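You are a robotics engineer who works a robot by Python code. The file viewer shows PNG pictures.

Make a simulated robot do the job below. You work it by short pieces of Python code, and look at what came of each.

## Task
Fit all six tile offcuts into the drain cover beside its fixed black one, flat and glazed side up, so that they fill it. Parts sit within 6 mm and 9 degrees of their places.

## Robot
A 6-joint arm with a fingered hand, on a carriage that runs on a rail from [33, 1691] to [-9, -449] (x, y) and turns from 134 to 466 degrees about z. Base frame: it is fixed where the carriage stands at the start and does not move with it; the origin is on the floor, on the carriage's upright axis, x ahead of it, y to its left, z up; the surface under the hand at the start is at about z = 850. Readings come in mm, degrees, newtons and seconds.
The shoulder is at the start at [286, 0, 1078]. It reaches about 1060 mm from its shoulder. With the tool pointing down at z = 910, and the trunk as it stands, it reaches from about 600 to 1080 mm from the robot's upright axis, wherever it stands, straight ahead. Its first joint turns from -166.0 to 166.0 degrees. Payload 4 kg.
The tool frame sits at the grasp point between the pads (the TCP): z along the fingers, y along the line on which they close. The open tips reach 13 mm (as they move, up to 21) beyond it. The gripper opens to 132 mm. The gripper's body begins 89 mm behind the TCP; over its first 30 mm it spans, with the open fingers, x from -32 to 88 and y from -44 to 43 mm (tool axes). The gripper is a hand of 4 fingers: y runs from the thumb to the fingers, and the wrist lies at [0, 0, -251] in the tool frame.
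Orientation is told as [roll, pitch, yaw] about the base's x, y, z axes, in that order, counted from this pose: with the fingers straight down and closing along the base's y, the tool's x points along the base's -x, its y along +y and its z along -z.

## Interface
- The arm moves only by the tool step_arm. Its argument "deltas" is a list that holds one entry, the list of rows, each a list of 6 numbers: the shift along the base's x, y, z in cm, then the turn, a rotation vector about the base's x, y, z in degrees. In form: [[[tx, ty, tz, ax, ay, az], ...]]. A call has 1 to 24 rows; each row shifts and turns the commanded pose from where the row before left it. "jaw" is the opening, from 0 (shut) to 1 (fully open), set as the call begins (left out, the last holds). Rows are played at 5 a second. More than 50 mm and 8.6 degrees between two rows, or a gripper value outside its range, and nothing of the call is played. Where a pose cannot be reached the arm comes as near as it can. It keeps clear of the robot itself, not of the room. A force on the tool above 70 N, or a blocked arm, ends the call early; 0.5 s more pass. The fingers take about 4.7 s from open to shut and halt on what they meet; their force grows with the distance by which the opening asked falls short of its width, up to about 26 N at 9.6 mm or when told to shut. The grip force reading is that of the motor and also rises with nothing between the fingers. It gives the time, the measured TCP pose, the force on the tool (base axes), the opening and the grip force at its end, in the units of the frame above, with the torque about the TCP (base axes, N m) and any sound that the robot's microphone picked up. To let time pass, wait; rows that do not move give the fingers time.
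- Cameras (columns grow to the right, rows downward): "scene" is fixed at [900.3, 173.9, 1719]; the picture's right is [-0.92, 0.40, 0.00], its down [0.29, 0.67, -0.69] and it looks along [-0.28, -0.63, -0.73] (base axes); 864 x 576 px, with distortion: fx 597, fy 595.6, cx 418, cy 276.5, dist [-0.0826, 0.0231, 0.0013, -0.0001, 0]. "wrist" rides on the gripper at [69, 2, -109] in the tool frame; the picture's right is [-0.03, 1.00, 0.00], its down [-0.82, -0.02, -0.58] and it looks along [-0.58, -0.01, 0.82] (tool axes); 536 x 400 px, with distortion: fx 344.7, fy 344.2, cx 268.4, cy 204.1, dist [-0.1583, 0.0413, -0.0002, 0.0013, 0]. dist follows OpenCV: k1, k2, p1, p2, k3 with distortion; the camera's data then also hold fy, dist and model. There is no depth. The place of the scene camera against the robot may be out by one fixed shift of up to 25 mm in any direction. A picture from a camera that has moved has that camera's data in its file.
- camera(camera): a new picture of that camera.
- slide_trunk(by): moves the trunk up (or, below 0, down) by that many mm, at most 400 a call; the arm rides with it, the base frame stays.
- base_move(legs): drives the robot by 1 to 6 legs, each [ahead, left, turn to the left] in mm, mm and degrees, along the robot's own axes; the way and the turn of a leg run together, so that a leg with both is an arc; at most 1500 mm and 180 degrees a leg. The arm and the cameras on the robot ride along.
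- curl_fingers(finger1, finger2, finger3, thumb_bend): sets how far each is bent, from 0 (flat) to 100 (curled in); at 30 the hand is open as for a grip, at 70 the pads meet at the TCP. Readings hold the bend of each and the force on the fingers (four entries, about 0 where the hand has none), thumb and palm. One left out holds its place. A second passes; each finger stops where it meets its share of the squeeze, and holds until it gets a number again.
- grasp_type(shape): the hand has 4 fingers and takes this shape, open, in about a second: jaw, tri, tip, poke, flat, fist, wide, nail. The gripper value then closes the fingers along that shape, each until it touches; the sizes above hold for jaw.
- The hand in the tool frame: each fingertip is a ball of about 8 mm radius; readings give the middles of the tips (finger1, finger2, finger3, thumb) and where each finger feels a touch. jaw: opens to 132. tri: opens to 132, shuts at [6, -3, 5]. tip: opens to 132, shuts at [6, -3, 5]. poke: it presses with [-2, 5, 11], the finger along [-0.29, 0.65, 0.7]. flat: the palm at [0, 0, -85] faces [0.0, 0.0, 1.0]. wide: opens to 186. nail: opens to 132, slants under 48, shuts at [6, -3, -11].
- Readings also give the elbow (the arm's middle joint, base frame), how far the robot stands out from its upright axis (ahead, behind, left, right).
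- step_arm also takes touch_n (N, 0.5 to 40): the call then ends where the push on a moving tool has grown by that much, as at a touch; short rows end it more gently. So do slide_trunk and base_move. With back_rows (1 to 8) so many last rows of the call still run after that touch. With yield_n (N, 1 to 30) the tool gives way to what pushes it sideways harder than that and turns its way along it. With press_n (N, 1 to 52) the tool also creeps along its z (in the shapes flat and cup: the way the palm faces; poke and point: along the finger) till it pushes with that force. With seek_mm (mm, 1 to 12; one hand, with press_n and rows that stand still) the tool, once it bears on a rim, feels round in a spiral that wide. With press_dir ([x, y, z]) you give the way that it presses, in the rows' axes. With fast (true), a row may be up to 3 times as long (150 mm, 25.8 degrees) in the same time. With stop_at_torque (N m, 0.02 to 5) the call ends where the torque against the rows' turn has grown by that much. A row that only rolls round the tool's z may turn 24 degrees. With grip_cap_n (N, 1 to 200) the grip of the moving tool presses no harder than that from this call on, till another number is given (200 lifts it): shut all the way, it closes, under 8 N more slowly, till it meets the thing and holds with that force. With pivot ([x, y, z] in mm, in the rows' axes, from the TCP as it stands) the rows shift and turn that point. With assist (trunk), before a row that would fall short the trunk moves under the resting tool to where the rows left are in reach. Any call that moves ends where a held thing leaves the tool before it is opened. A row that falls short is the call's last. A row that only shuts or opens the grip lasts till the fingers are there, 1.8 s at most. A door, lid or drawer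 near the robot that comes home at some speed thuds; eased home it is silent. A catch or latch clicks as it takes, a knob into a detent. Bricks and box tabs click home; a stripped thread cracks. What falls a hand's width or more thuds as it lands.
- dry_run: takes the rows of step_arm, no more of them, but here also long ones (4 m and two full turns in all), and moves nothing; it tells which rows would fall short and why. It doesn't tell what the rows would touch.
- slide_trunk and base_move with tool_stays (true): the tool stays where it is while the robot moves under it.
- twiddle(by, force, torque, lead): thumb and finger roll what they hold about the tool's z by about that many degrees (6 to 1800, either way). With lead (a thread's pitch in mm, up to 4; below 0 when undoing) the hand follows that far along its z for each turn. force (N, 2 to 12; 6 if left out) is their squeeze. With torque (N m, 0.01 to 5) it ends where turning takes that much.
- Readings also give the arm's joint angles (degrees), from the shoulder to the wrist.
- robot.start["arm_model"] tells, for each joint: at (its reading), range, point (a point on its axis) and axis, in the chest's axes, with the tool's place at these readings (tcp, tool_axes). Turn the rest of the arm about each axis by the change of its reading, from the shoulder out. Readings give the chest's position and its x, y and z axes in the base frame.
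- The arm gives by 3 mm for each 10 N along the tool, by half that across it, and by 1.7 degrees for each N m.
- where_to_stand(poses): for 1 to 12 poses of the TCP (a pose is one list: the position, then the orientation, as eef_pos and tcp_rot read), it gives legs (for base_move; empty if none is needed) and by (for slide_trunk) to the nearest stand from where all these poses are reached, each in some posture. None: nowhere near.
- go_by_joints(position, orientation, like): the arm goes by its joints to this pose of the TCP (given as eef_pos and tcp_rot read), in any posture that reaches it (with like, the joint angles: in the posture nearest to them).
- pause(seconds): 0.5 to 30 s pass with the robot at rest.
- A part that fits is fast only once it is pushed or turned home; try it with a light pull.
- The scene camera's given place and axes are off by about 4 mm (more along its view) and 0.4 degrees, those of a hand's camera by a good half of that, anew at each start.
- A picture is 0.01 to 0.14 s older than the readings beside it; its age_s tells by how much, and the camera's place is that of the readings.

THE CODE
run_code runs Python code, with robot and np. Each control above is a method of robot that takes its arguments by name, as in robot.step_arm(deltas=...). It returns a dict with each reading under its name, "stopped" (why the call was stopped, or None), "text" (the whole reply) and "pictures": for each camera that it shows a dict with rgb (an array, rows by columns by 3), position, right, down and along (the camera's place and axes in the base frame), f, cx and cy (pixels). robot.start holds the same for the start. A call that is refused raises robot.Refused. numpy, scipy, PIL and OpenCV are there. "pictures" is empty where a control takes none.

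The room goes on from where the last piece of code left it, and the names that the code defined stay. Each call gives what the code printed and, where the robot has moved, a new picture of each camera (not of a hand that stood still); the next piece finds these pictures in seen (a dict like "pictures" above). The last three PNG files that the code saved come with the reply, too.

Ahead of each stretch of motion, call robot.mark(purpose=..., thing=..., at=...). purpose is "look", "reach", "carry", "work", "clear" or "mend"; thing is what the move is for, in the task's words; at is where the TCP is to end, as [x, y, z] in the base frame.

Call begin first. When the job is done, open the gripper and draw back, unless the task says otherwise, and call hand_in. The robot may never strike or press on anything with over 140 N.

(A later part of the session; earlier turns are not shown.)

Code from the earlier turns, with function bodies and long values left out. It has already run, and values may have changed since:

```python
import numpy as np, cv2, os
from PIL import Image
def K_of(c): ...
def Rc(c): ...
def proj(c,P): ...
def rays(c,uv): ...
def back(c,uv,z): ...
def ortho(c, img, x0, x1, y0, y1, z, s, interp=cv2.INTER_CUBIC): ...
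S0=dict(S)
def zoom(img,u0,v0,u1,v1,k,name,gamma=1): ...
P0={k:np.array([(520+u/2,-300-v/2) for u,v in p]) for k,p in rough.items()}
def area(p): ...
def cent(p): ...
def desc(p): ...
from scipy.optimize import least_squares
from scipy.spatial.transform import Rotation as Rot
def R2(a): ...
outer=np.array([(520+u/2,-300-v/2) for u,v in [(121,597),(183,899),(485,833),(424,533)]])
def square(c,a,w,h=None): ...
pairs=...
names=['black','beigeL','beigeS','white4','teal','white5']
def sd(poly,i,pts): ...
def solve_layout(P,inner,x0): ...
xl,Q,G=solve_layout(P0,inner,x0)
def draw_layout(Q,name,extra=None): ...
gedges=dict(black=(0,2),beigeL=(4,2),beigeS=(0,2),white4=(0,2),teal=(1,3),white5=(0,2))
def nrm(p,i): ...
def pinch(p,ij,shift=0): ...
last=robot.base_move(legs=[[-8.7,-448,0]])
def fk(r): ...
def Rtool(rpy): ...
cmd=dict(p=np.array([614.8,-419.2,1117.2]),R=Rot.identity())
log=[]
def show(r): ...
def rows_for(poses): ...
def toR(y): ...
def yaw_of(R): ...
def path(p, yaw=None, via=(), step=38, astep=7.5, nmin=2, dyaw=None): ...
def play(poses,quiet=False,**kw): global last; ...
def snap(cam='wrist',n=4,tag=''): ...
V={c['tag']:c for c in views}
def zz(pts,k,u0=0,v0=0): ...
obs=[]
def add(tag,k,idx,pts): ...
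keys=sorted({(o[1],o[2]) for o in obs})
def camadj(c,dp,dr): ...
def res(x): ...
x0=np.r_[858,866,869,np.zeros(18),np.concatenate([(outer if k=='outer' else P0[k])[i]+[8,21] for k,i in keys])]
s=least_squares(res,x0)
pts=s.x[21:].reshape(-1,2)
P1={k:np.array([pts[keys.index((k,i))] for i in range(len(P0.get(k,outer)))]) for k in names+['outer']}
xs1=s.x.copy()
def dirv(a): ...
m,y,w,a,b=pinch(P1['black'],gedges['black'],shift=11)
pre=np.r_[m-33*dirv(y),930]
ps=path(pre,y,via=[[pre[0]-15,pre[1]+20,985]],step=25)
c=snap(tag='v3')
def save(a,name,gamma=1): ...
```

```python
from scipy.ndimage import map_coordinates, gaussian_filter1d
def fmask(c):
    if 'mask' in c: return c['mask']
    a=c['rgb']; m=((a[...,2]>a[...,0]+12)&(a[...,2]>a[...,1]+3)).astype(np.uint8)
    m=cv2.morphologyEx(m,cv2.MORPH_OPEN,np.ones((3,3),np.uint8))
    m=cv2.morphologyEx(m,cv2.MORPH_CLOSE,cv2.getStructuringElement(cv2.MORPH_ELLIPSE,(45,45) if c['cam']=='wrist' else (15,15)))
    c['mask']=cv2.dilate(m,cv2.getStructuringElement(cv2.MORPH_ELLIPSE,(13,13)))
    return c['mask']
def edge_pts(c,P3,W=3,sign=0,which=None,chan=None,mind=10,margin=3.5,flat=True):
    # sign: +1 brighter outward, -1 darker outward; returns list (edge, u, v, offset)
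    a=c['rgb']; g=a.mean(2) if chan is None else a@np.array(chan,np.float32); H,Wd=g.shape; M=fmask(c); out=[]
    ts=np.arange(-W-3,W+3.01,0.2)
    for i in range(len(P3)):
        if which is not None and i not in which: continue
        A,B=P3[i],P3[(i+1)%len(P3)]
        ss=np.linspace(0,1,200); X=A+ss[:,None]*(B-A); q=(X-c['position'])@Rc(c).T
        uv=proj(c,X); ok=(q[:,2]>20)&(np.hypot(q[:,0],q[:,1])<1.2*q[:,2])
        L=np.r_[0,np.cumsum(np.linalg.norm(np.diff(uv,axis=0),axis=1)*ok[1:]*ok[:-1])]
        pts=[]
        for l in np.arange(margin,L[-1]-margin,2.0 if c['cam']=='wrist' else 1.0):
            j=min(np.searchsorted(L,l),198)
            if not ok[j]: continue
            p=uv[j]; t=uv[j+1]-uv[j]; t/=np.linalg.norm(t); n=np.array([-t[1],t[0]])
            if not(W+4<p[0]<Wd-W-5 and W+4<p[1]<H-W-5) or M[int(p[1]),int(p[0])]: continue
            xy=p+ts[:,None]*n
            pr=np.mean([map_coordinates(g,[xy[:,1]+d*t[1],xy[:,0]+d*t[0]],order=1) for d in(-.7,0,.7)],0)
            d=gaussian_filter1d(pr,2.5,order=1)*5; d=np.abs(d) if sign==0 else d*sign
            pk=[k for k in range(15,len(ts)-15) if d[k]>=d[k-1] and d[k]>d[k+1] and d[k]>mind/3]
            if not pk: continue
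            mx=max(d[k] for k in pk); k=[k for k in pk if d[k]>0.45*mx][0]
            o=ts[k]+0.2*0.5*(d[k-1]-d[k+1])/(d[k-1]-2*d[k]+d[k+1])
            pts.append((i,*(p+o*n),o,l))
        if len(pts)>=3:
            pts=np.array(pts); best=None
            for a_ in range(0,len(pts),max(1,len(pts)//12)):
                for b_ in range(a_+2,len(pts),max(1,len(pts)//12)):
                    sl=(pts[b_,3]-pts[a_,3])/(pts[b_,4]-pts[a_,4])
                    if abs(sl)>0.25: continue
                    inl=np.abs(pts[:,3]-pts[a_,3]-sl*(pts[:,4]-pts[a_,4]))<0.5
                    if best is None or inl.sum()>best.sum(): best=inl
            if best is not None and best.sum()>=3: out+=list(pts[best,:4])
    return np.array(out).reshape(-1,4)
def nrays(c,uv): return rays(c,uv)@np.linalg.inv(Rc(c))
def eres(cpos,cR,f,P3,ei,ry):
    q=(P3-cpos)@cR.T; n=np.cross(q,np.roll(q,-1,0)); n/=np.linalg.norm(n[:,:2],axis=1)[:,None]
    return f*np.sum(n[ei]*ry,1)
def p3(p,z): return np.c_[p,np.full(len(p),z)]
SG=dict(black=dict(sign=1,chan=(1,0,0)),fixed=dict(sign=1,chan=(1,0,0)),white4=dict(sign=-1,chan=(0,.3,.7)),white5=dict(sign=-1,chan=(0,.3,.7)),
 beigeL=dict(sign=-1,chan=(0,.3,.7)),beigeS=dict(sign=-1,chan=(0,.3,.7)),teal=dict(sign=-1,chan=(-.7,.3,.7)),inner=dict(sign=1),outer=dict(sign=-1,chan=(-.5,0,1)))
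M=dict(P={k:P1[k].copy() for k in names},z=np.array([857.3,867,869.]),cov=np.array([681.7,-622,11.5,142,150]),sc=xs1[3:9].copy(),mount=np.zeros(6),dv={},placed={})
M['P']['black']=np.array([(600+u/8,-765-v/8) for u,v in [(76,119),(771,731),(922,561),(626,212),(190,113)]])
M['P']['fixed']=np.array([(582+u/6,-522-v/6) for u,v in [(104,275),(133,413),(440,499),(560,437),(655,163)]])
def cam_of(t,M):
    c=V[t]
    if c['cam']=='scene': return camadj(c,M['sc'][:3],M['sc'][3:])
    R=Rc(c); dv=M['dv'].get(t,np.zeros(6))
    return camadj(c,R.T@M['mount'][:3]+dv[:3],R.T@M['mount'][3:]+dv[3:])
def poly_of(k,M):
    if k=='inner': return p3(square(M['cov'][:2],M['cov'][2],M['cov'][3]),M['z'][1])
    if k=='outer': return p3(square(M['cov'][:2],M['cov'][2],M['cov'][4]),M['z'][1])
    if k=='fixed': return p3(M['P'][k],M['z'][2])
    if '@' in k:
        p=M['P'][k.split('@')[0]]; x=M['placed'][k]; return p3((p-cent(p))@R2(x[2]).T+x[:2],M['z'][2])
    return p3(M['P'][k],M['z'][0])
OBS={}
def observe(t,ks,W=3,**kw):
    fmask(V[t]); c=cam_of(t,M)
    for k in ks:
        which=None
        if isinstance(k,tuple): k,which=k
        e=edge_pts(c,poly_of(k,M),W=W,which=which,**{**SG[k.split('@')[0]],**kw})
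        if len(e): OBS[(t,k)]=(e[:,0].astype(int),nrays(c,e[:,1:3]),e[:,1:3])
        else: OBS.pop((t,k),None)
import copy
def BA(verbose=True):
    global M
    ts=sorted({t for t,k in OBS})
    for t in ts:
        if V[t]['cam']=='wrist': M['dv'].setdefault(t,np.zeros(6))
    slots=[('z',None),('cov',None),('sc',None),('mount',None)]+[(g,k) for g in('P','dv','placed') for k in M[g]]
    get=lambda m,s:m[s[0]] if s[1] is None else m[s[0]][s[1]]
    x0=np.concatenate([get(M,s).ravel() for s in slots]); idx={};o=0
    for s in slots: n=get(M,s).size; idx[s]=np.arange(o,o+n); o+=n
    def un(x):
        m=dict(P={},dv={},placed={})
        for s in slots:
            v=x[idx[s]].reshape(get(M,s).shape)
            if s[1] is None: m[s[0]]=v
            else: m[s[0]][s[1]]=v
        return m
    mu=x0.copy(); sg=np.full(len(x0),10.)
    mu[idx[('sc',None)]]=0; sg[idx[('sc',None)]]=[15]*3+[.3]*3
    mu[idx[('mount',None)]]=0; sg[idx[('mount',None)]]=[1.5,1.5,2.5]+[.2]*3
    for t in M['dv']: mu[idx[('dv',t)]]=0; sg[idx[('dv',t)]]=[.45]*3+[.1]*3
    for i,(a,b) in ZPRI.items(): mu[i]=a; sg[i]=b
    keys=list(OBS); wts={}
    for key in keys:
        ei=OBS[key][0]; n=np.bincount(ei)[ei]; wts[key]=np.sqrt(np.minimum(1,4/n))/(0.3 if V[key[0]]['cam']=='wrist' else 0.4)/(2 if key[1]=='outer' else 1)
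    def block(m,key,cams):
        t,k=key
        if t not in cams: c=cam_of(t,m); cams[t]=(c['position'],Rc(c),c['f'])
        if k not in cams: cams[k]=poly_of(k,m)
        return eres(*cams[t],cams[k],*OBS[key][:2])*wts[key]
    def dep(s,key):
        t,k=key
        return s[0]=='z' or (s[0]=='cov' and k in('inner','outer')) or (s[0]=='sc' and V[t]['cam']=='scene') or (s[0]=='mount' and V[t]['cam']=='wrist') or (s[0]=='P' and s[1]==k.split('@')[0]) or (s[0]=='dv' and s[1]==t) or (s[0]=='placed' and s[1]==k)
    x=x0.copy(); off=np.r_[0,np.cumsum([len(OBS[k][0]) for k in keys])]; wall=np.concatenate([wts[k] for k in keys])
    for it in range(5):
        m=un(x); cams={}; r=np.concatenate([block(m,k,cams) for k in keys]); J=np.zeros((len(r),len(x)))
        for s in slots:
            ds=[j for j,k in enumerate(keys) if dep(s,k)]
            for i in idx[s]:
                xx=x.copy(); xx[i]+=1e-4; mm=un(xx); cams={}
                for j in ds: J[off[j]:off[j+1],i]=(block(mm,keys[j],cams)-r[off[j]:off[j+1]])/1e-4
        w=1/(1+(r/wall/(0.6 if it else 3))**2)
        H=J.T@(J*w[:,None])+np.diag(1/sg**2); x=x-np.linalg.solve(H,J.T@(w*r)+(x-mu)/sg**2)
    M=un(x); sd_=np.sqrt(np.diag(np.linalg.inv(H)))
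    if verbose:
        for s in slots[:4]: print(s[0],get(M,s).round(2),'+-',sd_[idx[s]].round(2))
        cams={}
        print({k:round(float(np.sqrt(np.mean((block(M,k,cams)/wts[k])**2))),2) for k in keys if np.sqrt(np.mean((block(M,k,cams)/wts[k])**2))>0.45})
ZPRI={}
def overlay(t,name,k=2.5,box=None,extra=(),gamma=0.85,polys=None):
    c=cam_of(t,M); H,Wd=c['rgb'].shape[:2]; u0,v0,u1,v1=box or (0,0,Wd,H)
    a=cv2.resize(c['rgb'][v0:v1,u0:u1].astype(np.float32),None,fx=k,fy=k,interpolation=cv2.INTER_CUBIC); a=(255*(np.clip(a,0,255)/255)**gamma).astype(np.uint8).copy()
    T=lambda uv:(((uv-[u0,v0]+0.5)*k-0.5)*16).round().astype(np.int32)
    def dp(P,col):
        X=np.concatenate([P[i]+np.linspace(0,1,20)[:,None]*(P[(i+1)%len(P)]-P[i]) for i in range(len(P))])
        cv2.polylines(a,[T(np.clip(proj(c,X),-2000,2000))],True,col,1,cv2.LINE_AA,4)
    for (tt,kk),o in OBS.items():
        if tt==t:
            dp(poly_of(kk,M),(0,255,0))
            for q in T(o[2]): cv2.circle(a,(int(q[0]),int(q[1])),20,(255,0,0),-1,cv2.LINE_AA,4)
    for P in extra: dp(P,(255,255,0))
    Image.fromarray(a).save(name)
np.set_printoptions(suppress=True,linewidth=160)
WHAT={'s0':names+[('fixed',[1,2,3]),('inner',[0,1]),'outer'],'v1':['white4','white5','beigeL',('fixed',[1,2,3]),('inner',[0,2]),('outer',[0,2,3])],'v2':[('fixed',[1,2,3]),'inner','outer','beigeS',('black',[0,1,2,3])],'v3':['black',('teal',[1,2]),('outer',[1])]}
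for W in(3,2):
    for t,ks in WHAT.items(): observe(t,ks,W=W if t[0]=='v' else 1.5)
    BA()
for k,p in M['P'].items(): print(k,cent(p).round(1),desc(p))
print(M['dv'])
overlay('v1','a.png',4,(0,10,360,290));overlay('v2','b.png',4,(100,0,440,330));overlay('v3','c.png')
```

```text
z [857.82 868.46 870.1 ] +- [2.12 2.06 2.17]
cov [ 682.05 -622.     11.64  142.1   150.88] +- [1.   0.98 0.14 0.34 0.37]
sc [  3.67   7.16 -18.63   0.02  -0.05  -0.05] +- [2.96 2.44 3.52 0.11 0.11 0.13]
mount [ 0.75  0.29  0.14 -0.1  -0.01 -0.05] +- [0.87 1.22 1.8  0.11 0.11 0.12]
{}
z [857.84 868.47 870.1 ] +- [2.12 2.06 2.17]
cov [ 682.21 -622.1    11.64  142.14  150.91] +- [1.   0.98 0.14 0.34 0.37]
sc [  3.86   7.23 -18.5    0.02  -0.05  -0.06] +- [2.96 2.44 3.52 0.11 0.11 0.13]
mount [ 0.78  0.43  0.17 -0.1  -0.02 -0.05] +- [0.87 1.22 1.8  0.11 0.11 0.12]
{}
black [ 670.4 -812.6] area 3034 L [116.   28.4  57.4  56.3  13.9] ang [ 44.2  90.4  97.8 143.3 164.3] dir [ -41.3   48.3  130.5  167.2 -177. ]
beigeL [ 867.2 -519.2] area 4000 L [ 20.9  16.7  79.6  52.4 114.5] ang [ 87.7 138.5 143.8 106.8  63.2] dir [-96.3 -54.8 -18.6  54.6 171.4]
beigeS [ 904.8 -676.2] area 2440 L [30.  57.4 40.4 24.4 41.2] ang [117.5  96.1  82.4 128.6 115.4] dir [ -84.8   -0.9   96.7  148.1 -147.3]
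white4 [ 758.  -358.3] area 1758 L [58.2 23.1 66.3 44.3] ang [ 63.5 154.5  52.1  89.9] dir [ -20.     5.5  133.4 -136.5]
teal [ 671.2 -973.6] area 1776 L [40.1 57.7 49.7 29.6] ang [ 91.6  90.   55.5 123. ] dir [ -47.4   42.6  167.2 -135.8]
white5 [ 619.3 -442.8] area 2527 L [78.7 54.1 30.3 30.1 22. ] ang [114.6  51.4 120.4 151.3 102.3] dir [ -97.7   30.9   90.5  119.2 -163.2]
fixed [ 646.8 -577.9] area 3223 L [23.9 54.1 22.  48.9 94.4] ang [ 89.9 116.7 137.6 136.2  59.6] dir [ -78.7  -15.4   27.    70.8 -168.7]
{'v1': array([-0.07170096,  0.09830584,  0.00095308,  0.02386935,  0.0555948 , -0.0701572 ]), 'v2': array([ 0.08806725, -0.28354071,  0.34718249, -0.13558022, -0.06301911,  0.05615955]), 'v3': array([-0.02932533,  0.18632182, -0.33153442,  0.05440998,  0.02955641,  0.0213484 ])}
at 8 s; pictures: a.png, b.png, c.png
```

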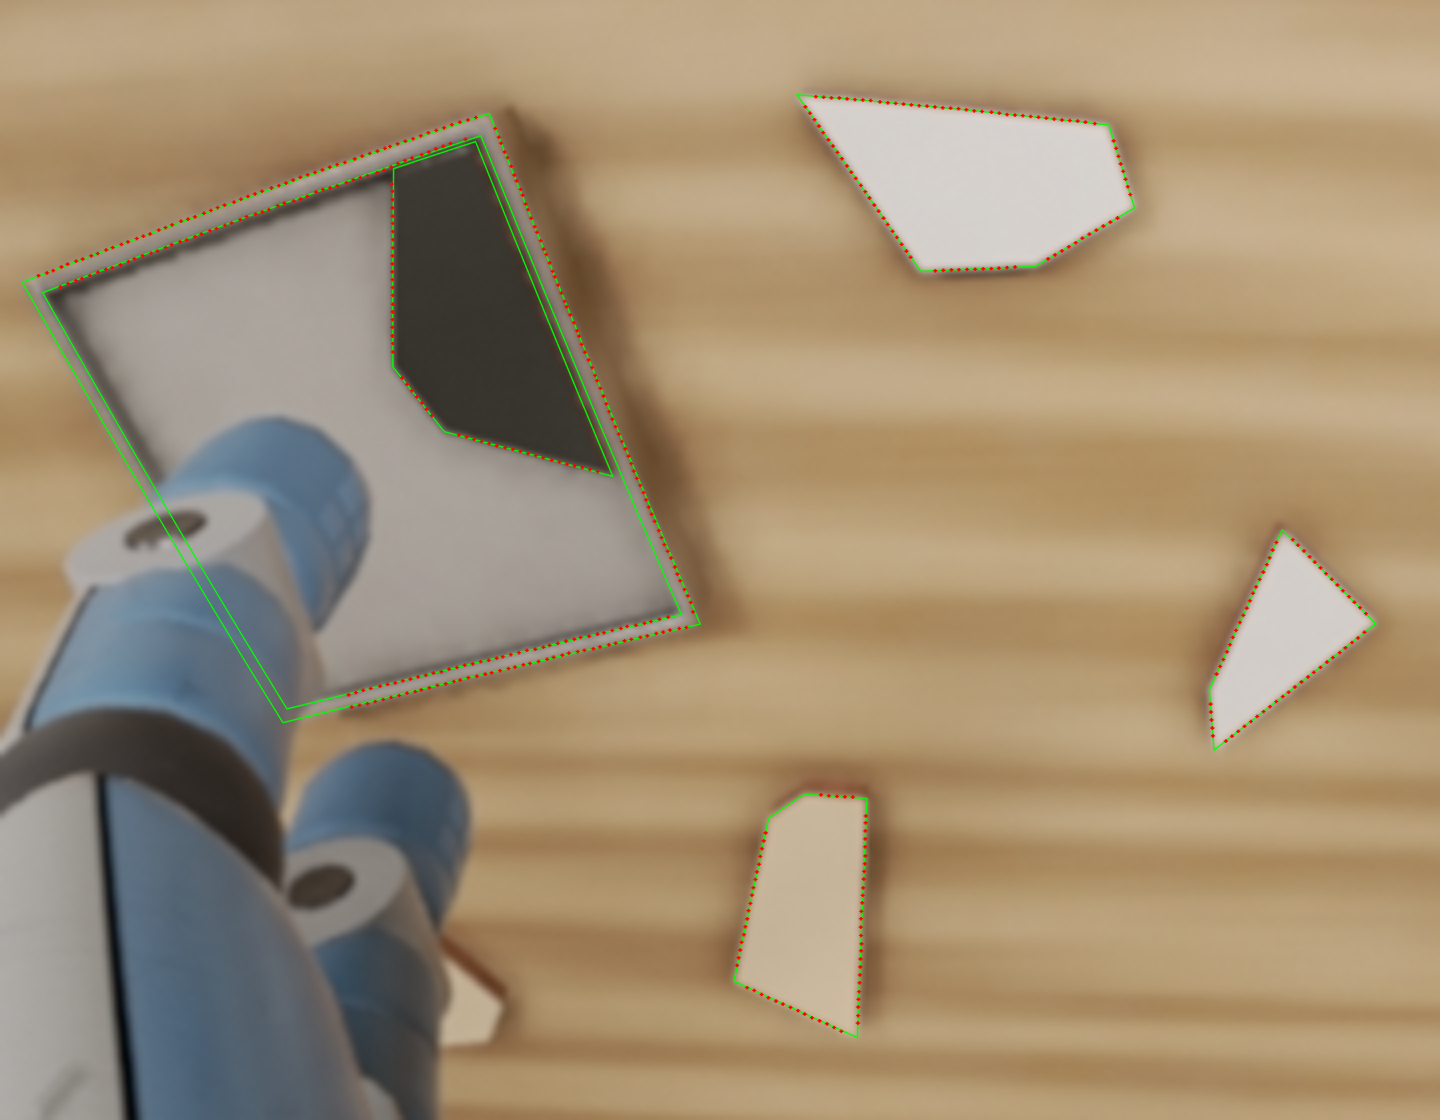

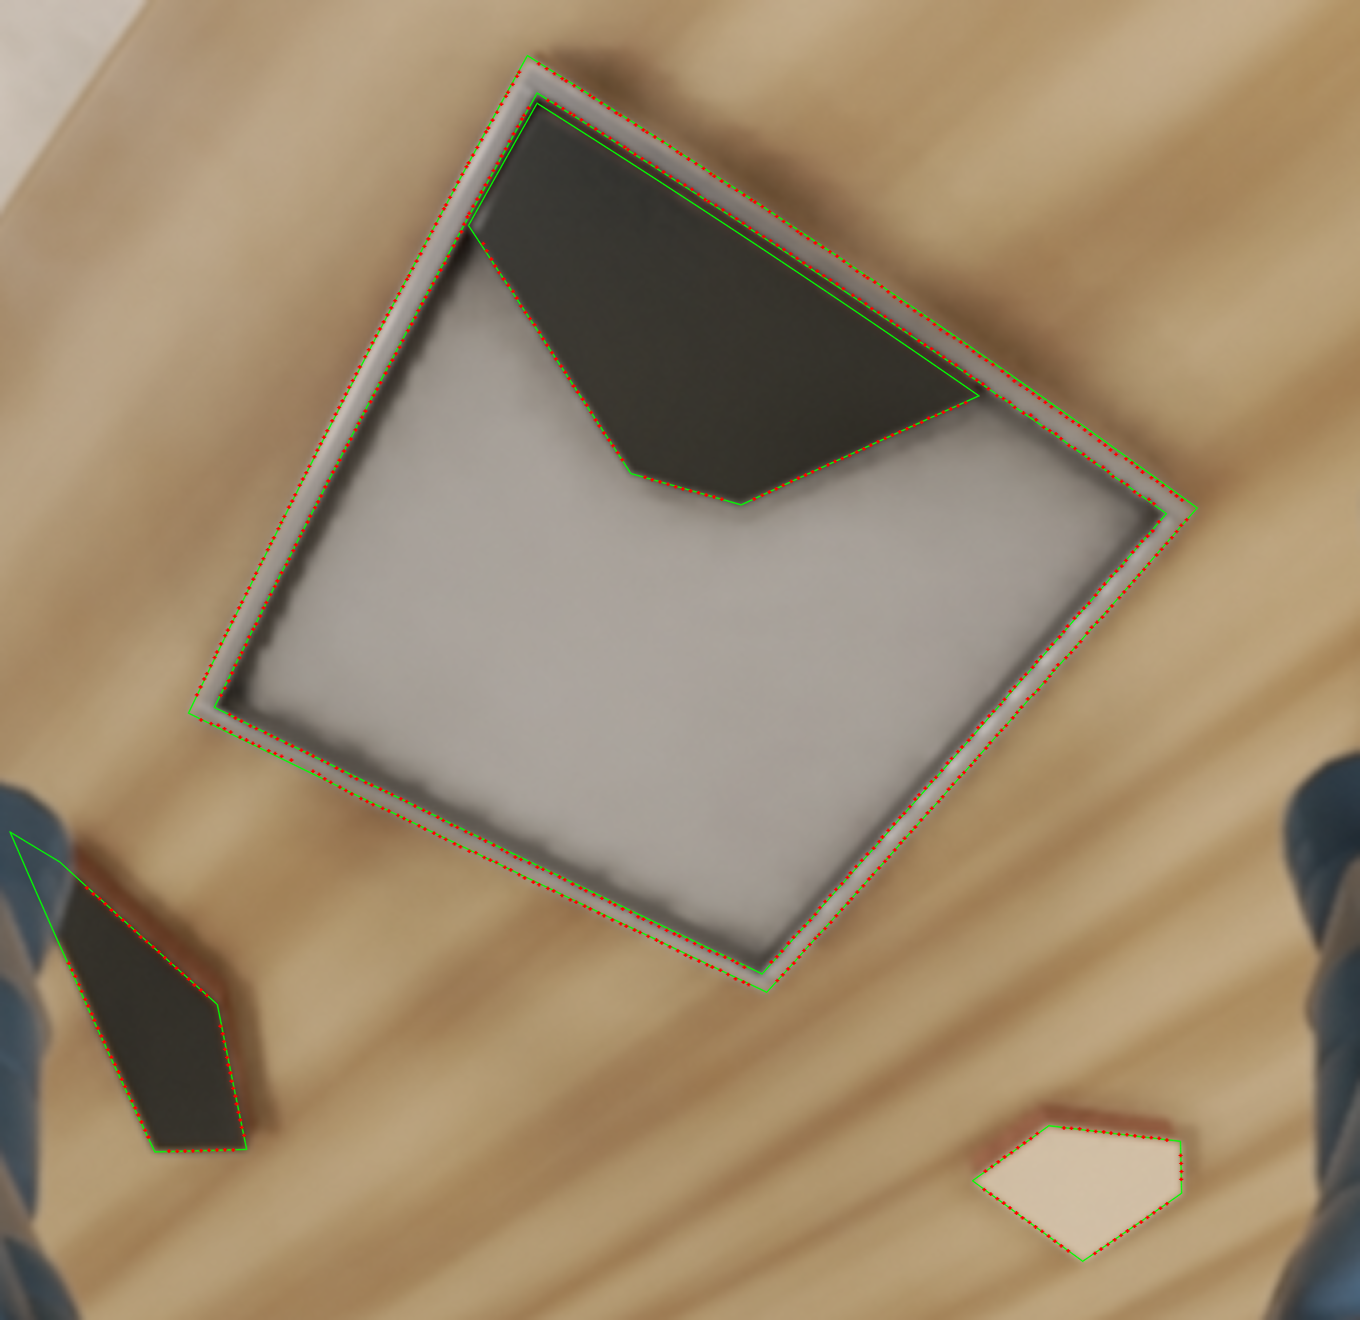

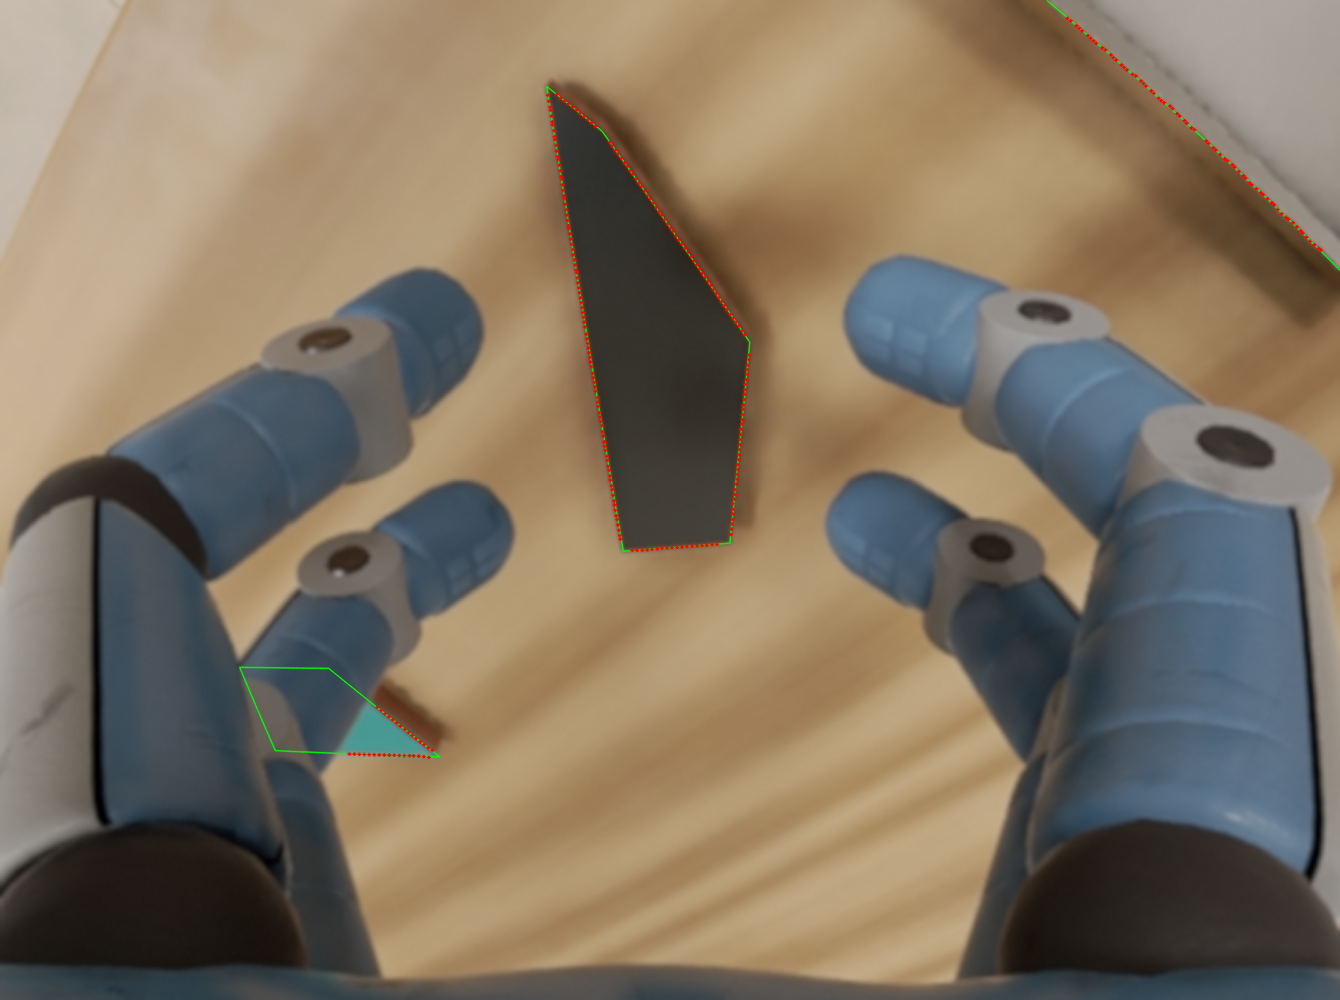

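```python
def sideprof(t,k,i,lo=-22,fr=(0.25,0.75),P=None):
    c=cam_of(t,M); P=poly_of(k,M) if P is None else P; A,B=P[i],P[(i+1)%len(P)]
    zs=np.arange(4,lo,-0.25); out=[]
    for z in zs:
        uv=proj(c,A+np.linspace(*fr,30)[:,None]*(B-A)+[0,0,z])
        out.append([map_coordinates(c['rgb'][...,j],[uv[:,1],uv[:,0]],order=1).mean() for j in range(3)])
    out=np.array(out); d=np.linalg.norm(gaussian_filter1d(out,1.5,order=1,axis=0),axis=1)
    print(t,k,i,[(zs[j].round(2).item(),d[j].round(1).item()) for j in range(1,len(d)-1) if d[j]>d[j-1] and d[j]>=d[j+1] and d[j]>1.0])
sideprof('v2','black',2);sideprof('v2','black',3);sideprof('v2','beigeS',0);sideprof('v2','beigeS',4);sideprof('v3','teal',2,fr=(.1,.45));sideprof('v3','black',3)
sideprof('v3','outer',1,fr=(.4,.8));sideprof('v2','inner',1);sideprof('v2','inner',2);sideprof('s0','beigeL',4);sideprof('s0','outer',3);sideprof('s0','inner',1)
pairs=[p if p!=('beigeL',1,'black',3) else ('beigeL',1,'black',4) for p in pairs]
xl,Q,G=solve_layout(M['P'],poly_of('inner',M)[:,:2],xl+np.r_[[9,26,0]*6,0,0])
print(xl.round(2))
for p,gg in zip(pairs,G): print(p,gg.round(1))
draw_layout(Q,'lay.png')
```

```text
v2 black 2 [(0.5, 1.899999976158142)]
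v2 black 3 [(0.0, 3.9000000953674316), (-9.75, 2.299999952316284), (-15.5, 3.299999952316284)]
v2 beigeS 0 [(-0.25, 8.5), (-13.0, 2.0999999046325684)]
v2 beigeS 4 [(0.0, 9.0), (-8.5, 3.299999952316284)]
v3 teal 2 [(0.25, 8.600000381469727), (-13.25, 6.099999904632568)]
v3 black 3 [(-0.5, 2.299999952316284)]
v3 outer 1 [(0.5, 3.200000047683716)]
v2 inner 1 [(0.5, 5.699999809265137), (-7.25, 3.700000047683716)]
v2 inner 2 [(3.5, 2.0999999046325684), (-0.25, 8.5), (-6.5, 4.199999809265137)]
s0 beigeL 4 [(0.0, 13.199999809265137), (-9.0, 3.700000047683716), (-20.75, 1.5)]
s0 outer 3 [(3.5, 7.300000190734863), (-0.5, 13.699999809265137), (-19.5, 2.0999999046325684)]
s0 inner 1 [(3.25, 3.700000047683716), (-0.5, 12.100000381469727), (-7.0, 7.0)]
[ 713.72 -671.35   52.91  635.24 -646.04  110.27  727.55 -626.89    4.57  726.12 -567.47  -32.27  699.57 -588.31   84.55  674.96 -638.11    9.53    1.3
    1.37]
('beigeL', 4, 'rim', 0) [1.2 1.3]
('beigeL', 0, 'rim', 1) [0.8 1.6]
('beigeL', 3, 'fixed', 1) [1.1 1.4]
('beigeL', 2, 'white5', 0) [1.2 1. ]
('black', 0, 'rim', 1) [1.7 1.7]
('black', 1, 'rim', 2) [1.7 1.5]
('black', 2, 'beigeS', 1) [1.5 1.2]
('white5', 1, 'black', 3) [1.3 1.6]
('beigeL', 1, 'black', 4) [1.5 1.4]
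('beigeS', 2, 'rim', 2) [1.3 1. ]
('beigeS', 3, 'white4', 1) [1.5 1.3]
('beigeS', 4, 'teal', 0) [1.3 1.3]
('beigeS', 0, 'white5', 2) [1.2 1.1]
('white4', 2, 'rim', 2) [1.6 1.1]
('white4', 3, 'rim', 3) [1.6 1.2]
('white4', 0, 'teal', 1) [0.9 1.5]
('teal', 2, 'fixed', 3) [0.9 1.7]
('teal', 3, 'white5', 3) [1.2 1.3]
('white5', 4, 'fixed', 2) [1.6 1.4]
at 8 s; pictures: lay.png
```

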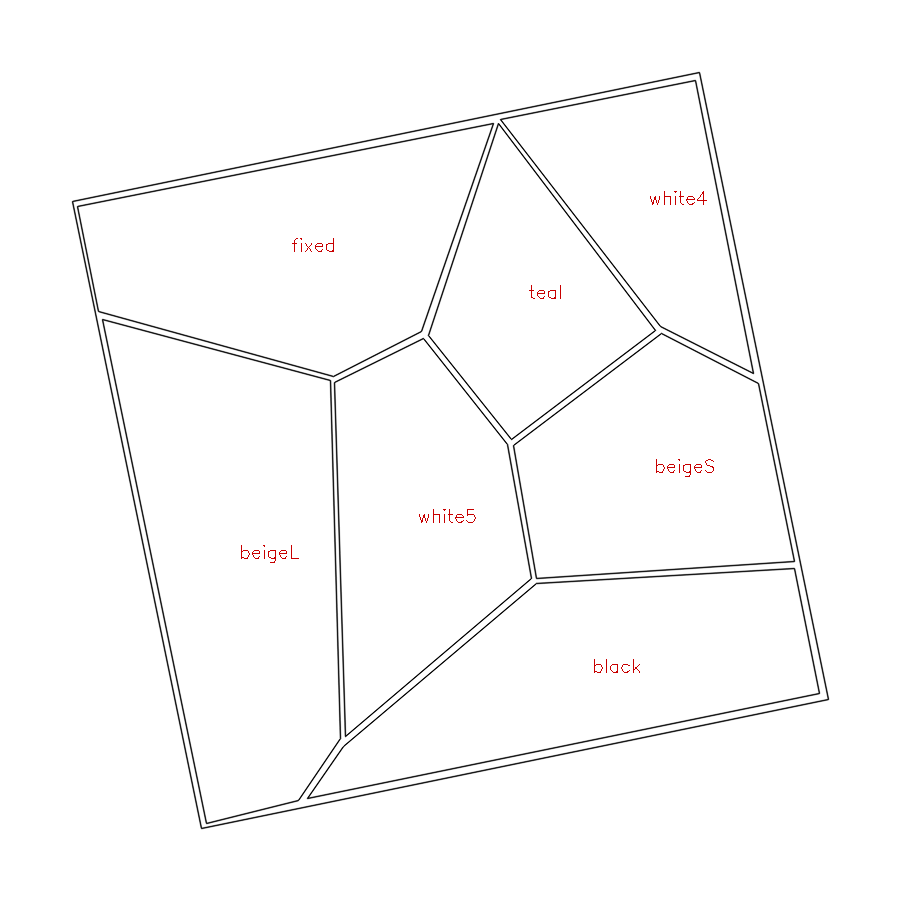

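```python
p=M['P']['black']
m,y,w,a,b=pinch(p,gedges['black'],shift=15)
print(m,y,w,((p-m)@dirv(y)).round(1),(cent(p)-m)@dirv(y))
robot.mark(purpose='reach',thing='black tile offcut',at=[float(m[0]),float(m[1]),863])
play(path(np.r_[m,867],y,via=[np.r_[m,895]],step=22),jaw=48/132)
def down(n,d=1.0): return [(cmd['p']-[0,0,d*(i+1)],cmd['R']) for i in range(n)]
c=snap(tag='v4')
play(down(10,0.9),touch_n=2.0)
print(last['text'])
c=snap(tag='v5'); print(V['v4']['position'],c['position'])
zoom(c['rgb'],0,0,536,400,2.5,'z.png')
```

```text
[ 682.93817878 -821.2902921 ] -45.38462283360904 33.156382999738675 [-81.3  34.4  32.6 -24.7 -72.1] -15.000000000000034
stopped None; clock 9.7; eef_pos [682.3, -822.1, 867.9]; tcp_rot [0.0, 0.1, -45.7]; wrist_force [0.7, -0.6, -0.7]; moment [0.01, 0.01, 0.0]; width 48.1; finger_force 0.1; bend [56.0, 56.0, 56.0, 55.0]; finger forces [0.0, 0.0, 0.1, 0.1, 0.0, 0.1]; fingertips [[18.2, 32.6, 4.7], [-18.5, 32.3, 4.9], [-18.5, -31.4, 5.7], [18.1, -32.2, 4.7]]; joint angles [42.7, 37.3, 0.0, 104.9, 0.0, 38.0, -87.0]; chest position [279.1, -448.3, 1078.4]; 
  * joints allow a turn about the tool's z of [260.0, -80.0]
  cmd [ 682.94 -821.29  867.  ] [  0.     0.   -45.38] fk [ 404.2 -373.  -210.9]
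stopped stopped in row 6: the force on the tool changed by as much as was asked; the commanded pose now lies on the row's line, as far along as the tool got; clock 11.3; eef_pos [681.4, -821.2, 863.9]; tcp_rot [0.0, 0.1, -45.7]; wrist_force [0.3, 0.5, 1.1]; moment [-0.01, -0.03, -0.01]; width 48.1; finger_force 0.0; bend [56.0, 56.0, 56.0, 55.0]; finger forces [0.0, 0.4, 0.5, 0.0, 0.0, 0.1]; fingertips [[18.2, 32.6, 4.7], [-18.5, 32.3, 4.9], [-18.5, -31.4, 5.7], [18.1, -32.2, 4.7]]; joint angles [42.7, 37.5, 0.0, 105.0, 0.0, 37.6, -87.0]; chest position [279.0, -448.3, 1078.4]; 
  * touch [None, [-19.7, 31.9, 13.8], [-20.2, -31.9, 14.0], None]
  * joints allow a turn about the tool's z of [260.0, -80.0]
  * stopped in row 6 the force on the tool changed by as much as was asked; the commanded pose now lies on the row's line, as far along as the tool got
  cmd [ 681.4 -821.2  863.9] [  0.     0.   -45.38] fk [ 404.3 -373.1 -213.2]
clock: 11.3
eef_pos: [681.4, -821.2, 863.9]
tcp_rot: [0.0, 0.1, -45.7]
wrist_force: [0.3, 0.5, 1.1]
moment: [-0.01, -0.03, -0.01]
width: 48.1
finger_force: 0.0
shape: jaw
bend: [56.0, 56.0, 56.0, 55.0]
finger forces: [0.0, 0.4, 0.5, 0.0, 0.0, 0.1]
fingertips: [[18.2, 32.6, 4.7], [-18.5, 32.3, 4.9], [-18.5, -31.4, 5.7], [18.1, -32.2, 4.7]]
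touch: [-, [-19.7, 31.9, 13.8], [-20.2, -31.9, 14.0], -]
joint angles: [42.7, 37.5, 0.0, 105.0, 0.0, 37.6, -87.0]
elbow: [493.0, -646.5, 1390.6]
joints allow a turn about the tool's z of: [260.0, -80.0]
trunk travel left (down, up): [-393.0, 235.0]
robot x, y, heading: [-10.4, -448.7, 0.1]
stands out: [758.0, 300.0, 2372.0, 439.0]
chest position: [279.0, -448.3, 1078.4]
chest axes: [[1.0, 0.0, 0.0], [0.0, 1.0, 0.0], [0.0, 0.0, 1.0]]
stopped in row 6: the force on the tool changed by as much as was asked; the commanded pose now lies on the row's line, as far along as the tool got
[ 635.6 -771.3  976.8] [ 634.3 -770.6  973.6]
at 11 s; pictures: scene, wrist, z.png
```

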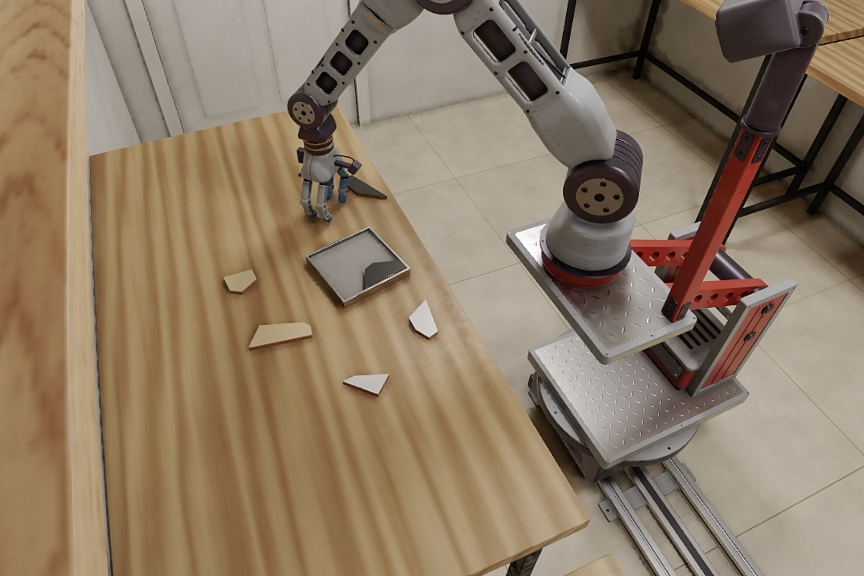

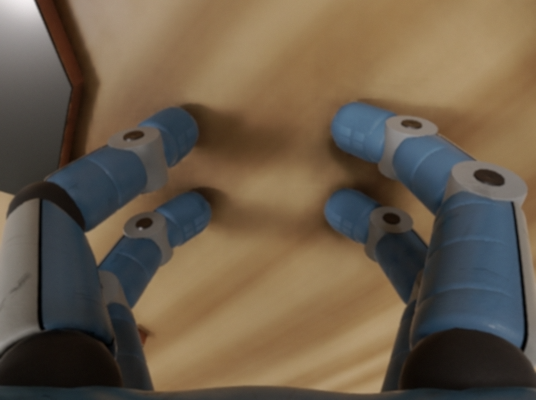

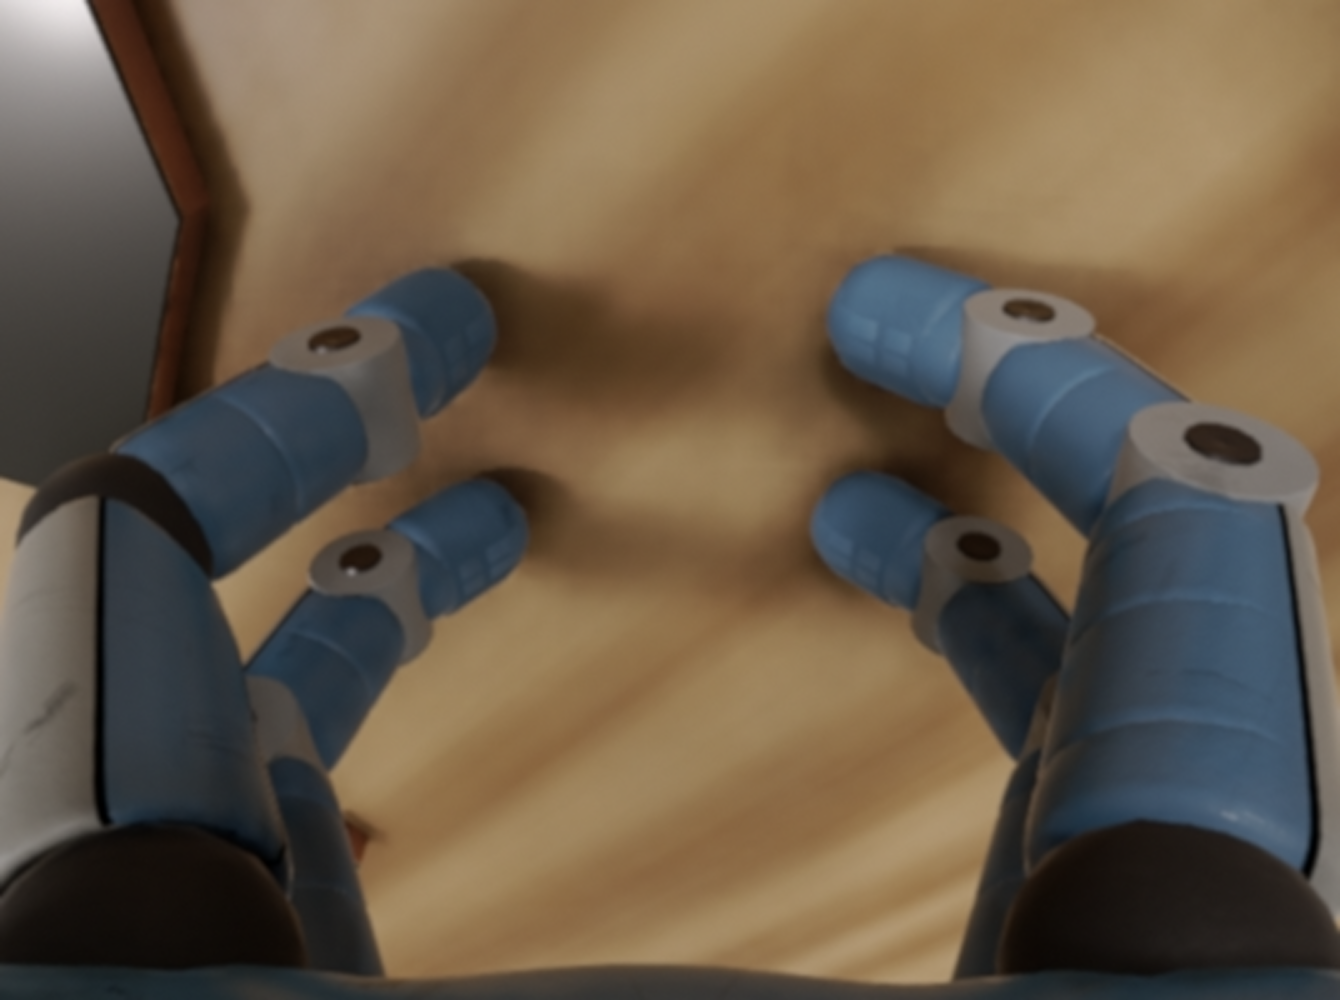

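```python
cs=snap('scene',tag='s5')
zoom(V['v4']['rgb'],0,0,536,400,1.5,'a.png')
c=cam_of('s5',M); o=np.clip(ortho(c,c['rgb'],500,980,-1060,-300,857.8,1.8),0,255).astype(np.uint8).copy()
for k in names:
    p=M['P'][k]; cv2.polylines(o,[np.c_[(p[:,0]-500)*1.8,(-300-p[:,1])*1.8].round().astype(np.int32)],True,(0,0,255),1)
save(o,'b.png')
zoom(cs['rgb'],280,130,420,240,7,'c.png')
print(back(cam_of('v5',M),zz([(179,218),(88,0),(143,420)],2.5),857.8))
```

```text
[[ 605.66115116 -840.86815388  857.8       ]
 [ 582.52646884 -822.82331698  857.8       ]
 [ 615.46643735 -876.12557923  857.8       ]]
at 11 s; pictures: a.png, b.png, c.png
```

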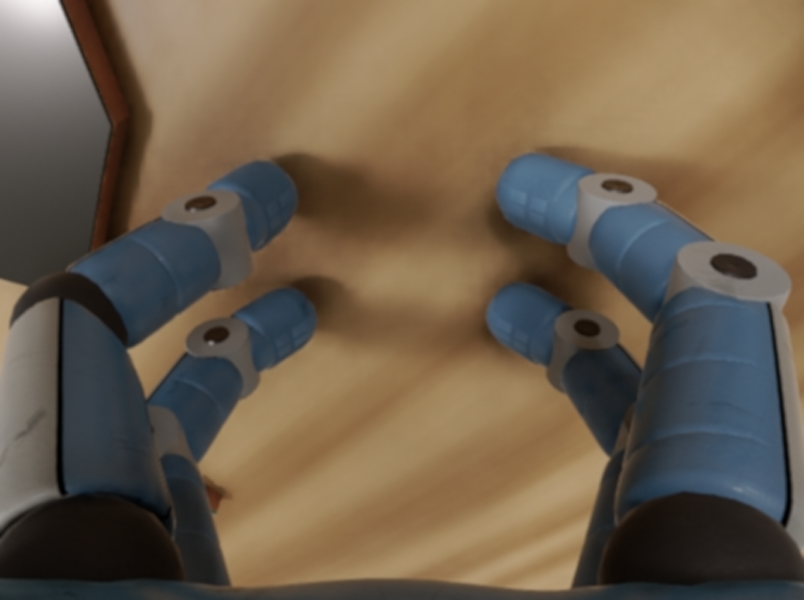

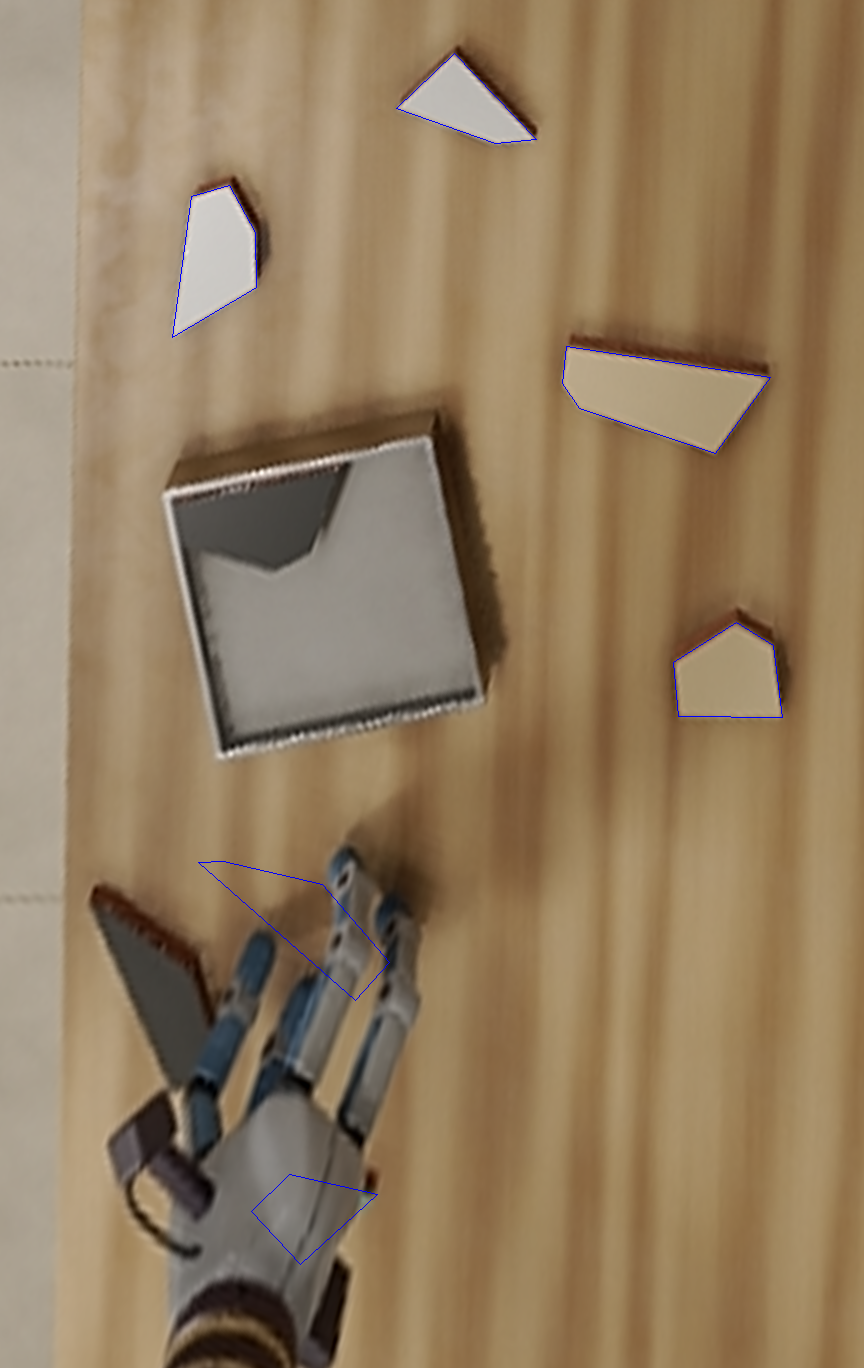

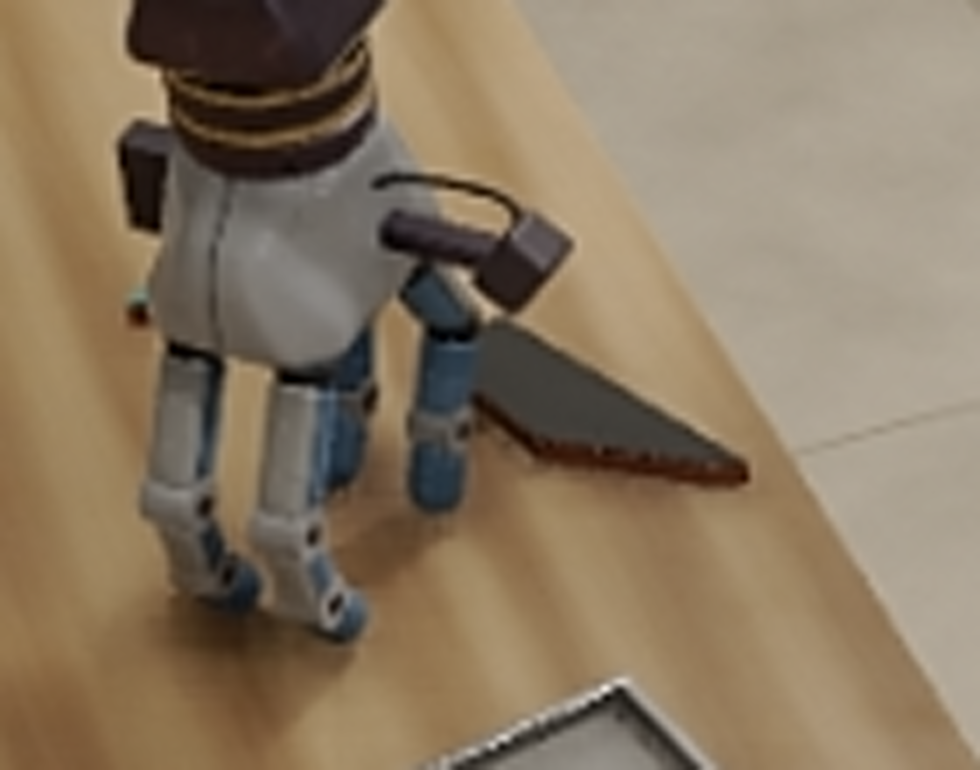

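```python
def poly_of(k,M):
    if k=='inner': return p3(square(M['cov'][:2],M['cov'][2],M['cov'][3]),M['z'][1])
    if k=='outer': return p3(square(M['cov'][:2],M['cov'][2],M['cov'][4]),M['z'][1])
    if k=='fixed': return p3(M['P'][k],M['z'][2])
    if '@' in k:
        p=M['P'][k.split('@')[0]]; x=M['placed'][k]; return p3((p-cent(p))@R2(x[2]).T+x[:2],M['z'][0 if '@t' in k else 2])
    return p3(M['P'][k],M['z'][0])
def rigid(A,B):
    a=A-A.mean(0); b=B-B.mean(0); ang=np.degrees(np.arctan2((a[:,0]*b[:,1]-a[:,1]*b[:,0]).sum(),(a*b).sum()))
    return ang,B.mean(0)-R2(ang)@A.mean(0)
p=M['P']['black']; ang,t=rigid((p-cent(p))[[0,3]],np.array([[500+89/1.8,-300-902/1.8],[605.7,-840.9]]))
M['placed']['black@t1']=np.r_[t,ang]; print(t,ang)
ZPRI[0]=(859.0,0.8)
for W in (5,2):
    observe('v4',[('black@t1',[1,2,3])],W=W,sign=1,chan=(2,-1,-1)); observe('s5',[('black@t1',[0,3,4])],W=2)
    BA(W==2)
print(M['placed'])
overlay('v4','a.png',3,(0,0,268,250)); overlay('s5','b.png',8,(320,150,420,220))
def play(poses,quiet=False,**kw):
    global last
    rows=rows_for(poses); prev=last; p0=cmd['p'].copy()
    last=robot.step_arm(deltas=[rows],**kw)
    if last['stopped']:
        meas=0.5*(np.array(last['eef_pos'])+fk(last)[0]+[278.7,-448.3,1077.8])-[0,0,0.4]
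        pts=[p0]+[q for q,_ in poses]; cand=[(a+(b-a)*t,i) for i,(a,b) in enumerate(zip(pts[:-1],pts[1:])) for t in np.linspace(0,1,21)]
        q,i=min(cand,key=lambda c:np.linalg.norm(c[0]-meas)); cmd['p']=q; cmd['R']=poses[i][1]
    else: cmd['p'],cmd['R']=poses[-1]
    log.append((dict(cmd),{k:v for k,v in last.items() if k!='pictures'}))
    if not quiet: show(last)
    return last
cmd['p']=np.array([682.94,-821.29,863.9]); V['v5']['cmd']=dict(cmd)
m,y,w,a,b=pinch(poly_of('black@t1',M)[:,:2],gedges['black'],shift=14.5); print(m,y,w)
```

```text
[ 589.2481051  -857.17985066] -25.59545303689931
z [858.93 869.46 871.11] +- [0.75 0.83 0.99]
cov [ 682.02 -622.02   11.65  142.    150.77] +- [0.95 0.97 0.14 0.33 0.35]
sc [  2.64   6.5  -17.88   0.03  -0.09  -0.04] +- [2.74 2.33 3.17 0.11 0.1  0.12]
mount [ 0.61  0.49 -0.47 -0.13  0.01 -0.04] +- [0.86 0.96 0.97 0.1  0.11 0.12]
{}
{'black@t1': array([ 590.03590513, -857.10397944,  -24.85456936])}
[ 597.53899391 -869.81170803] -70.1591213072666 33.13748620723132
at 11 s; pictures: a.png, b.png
```

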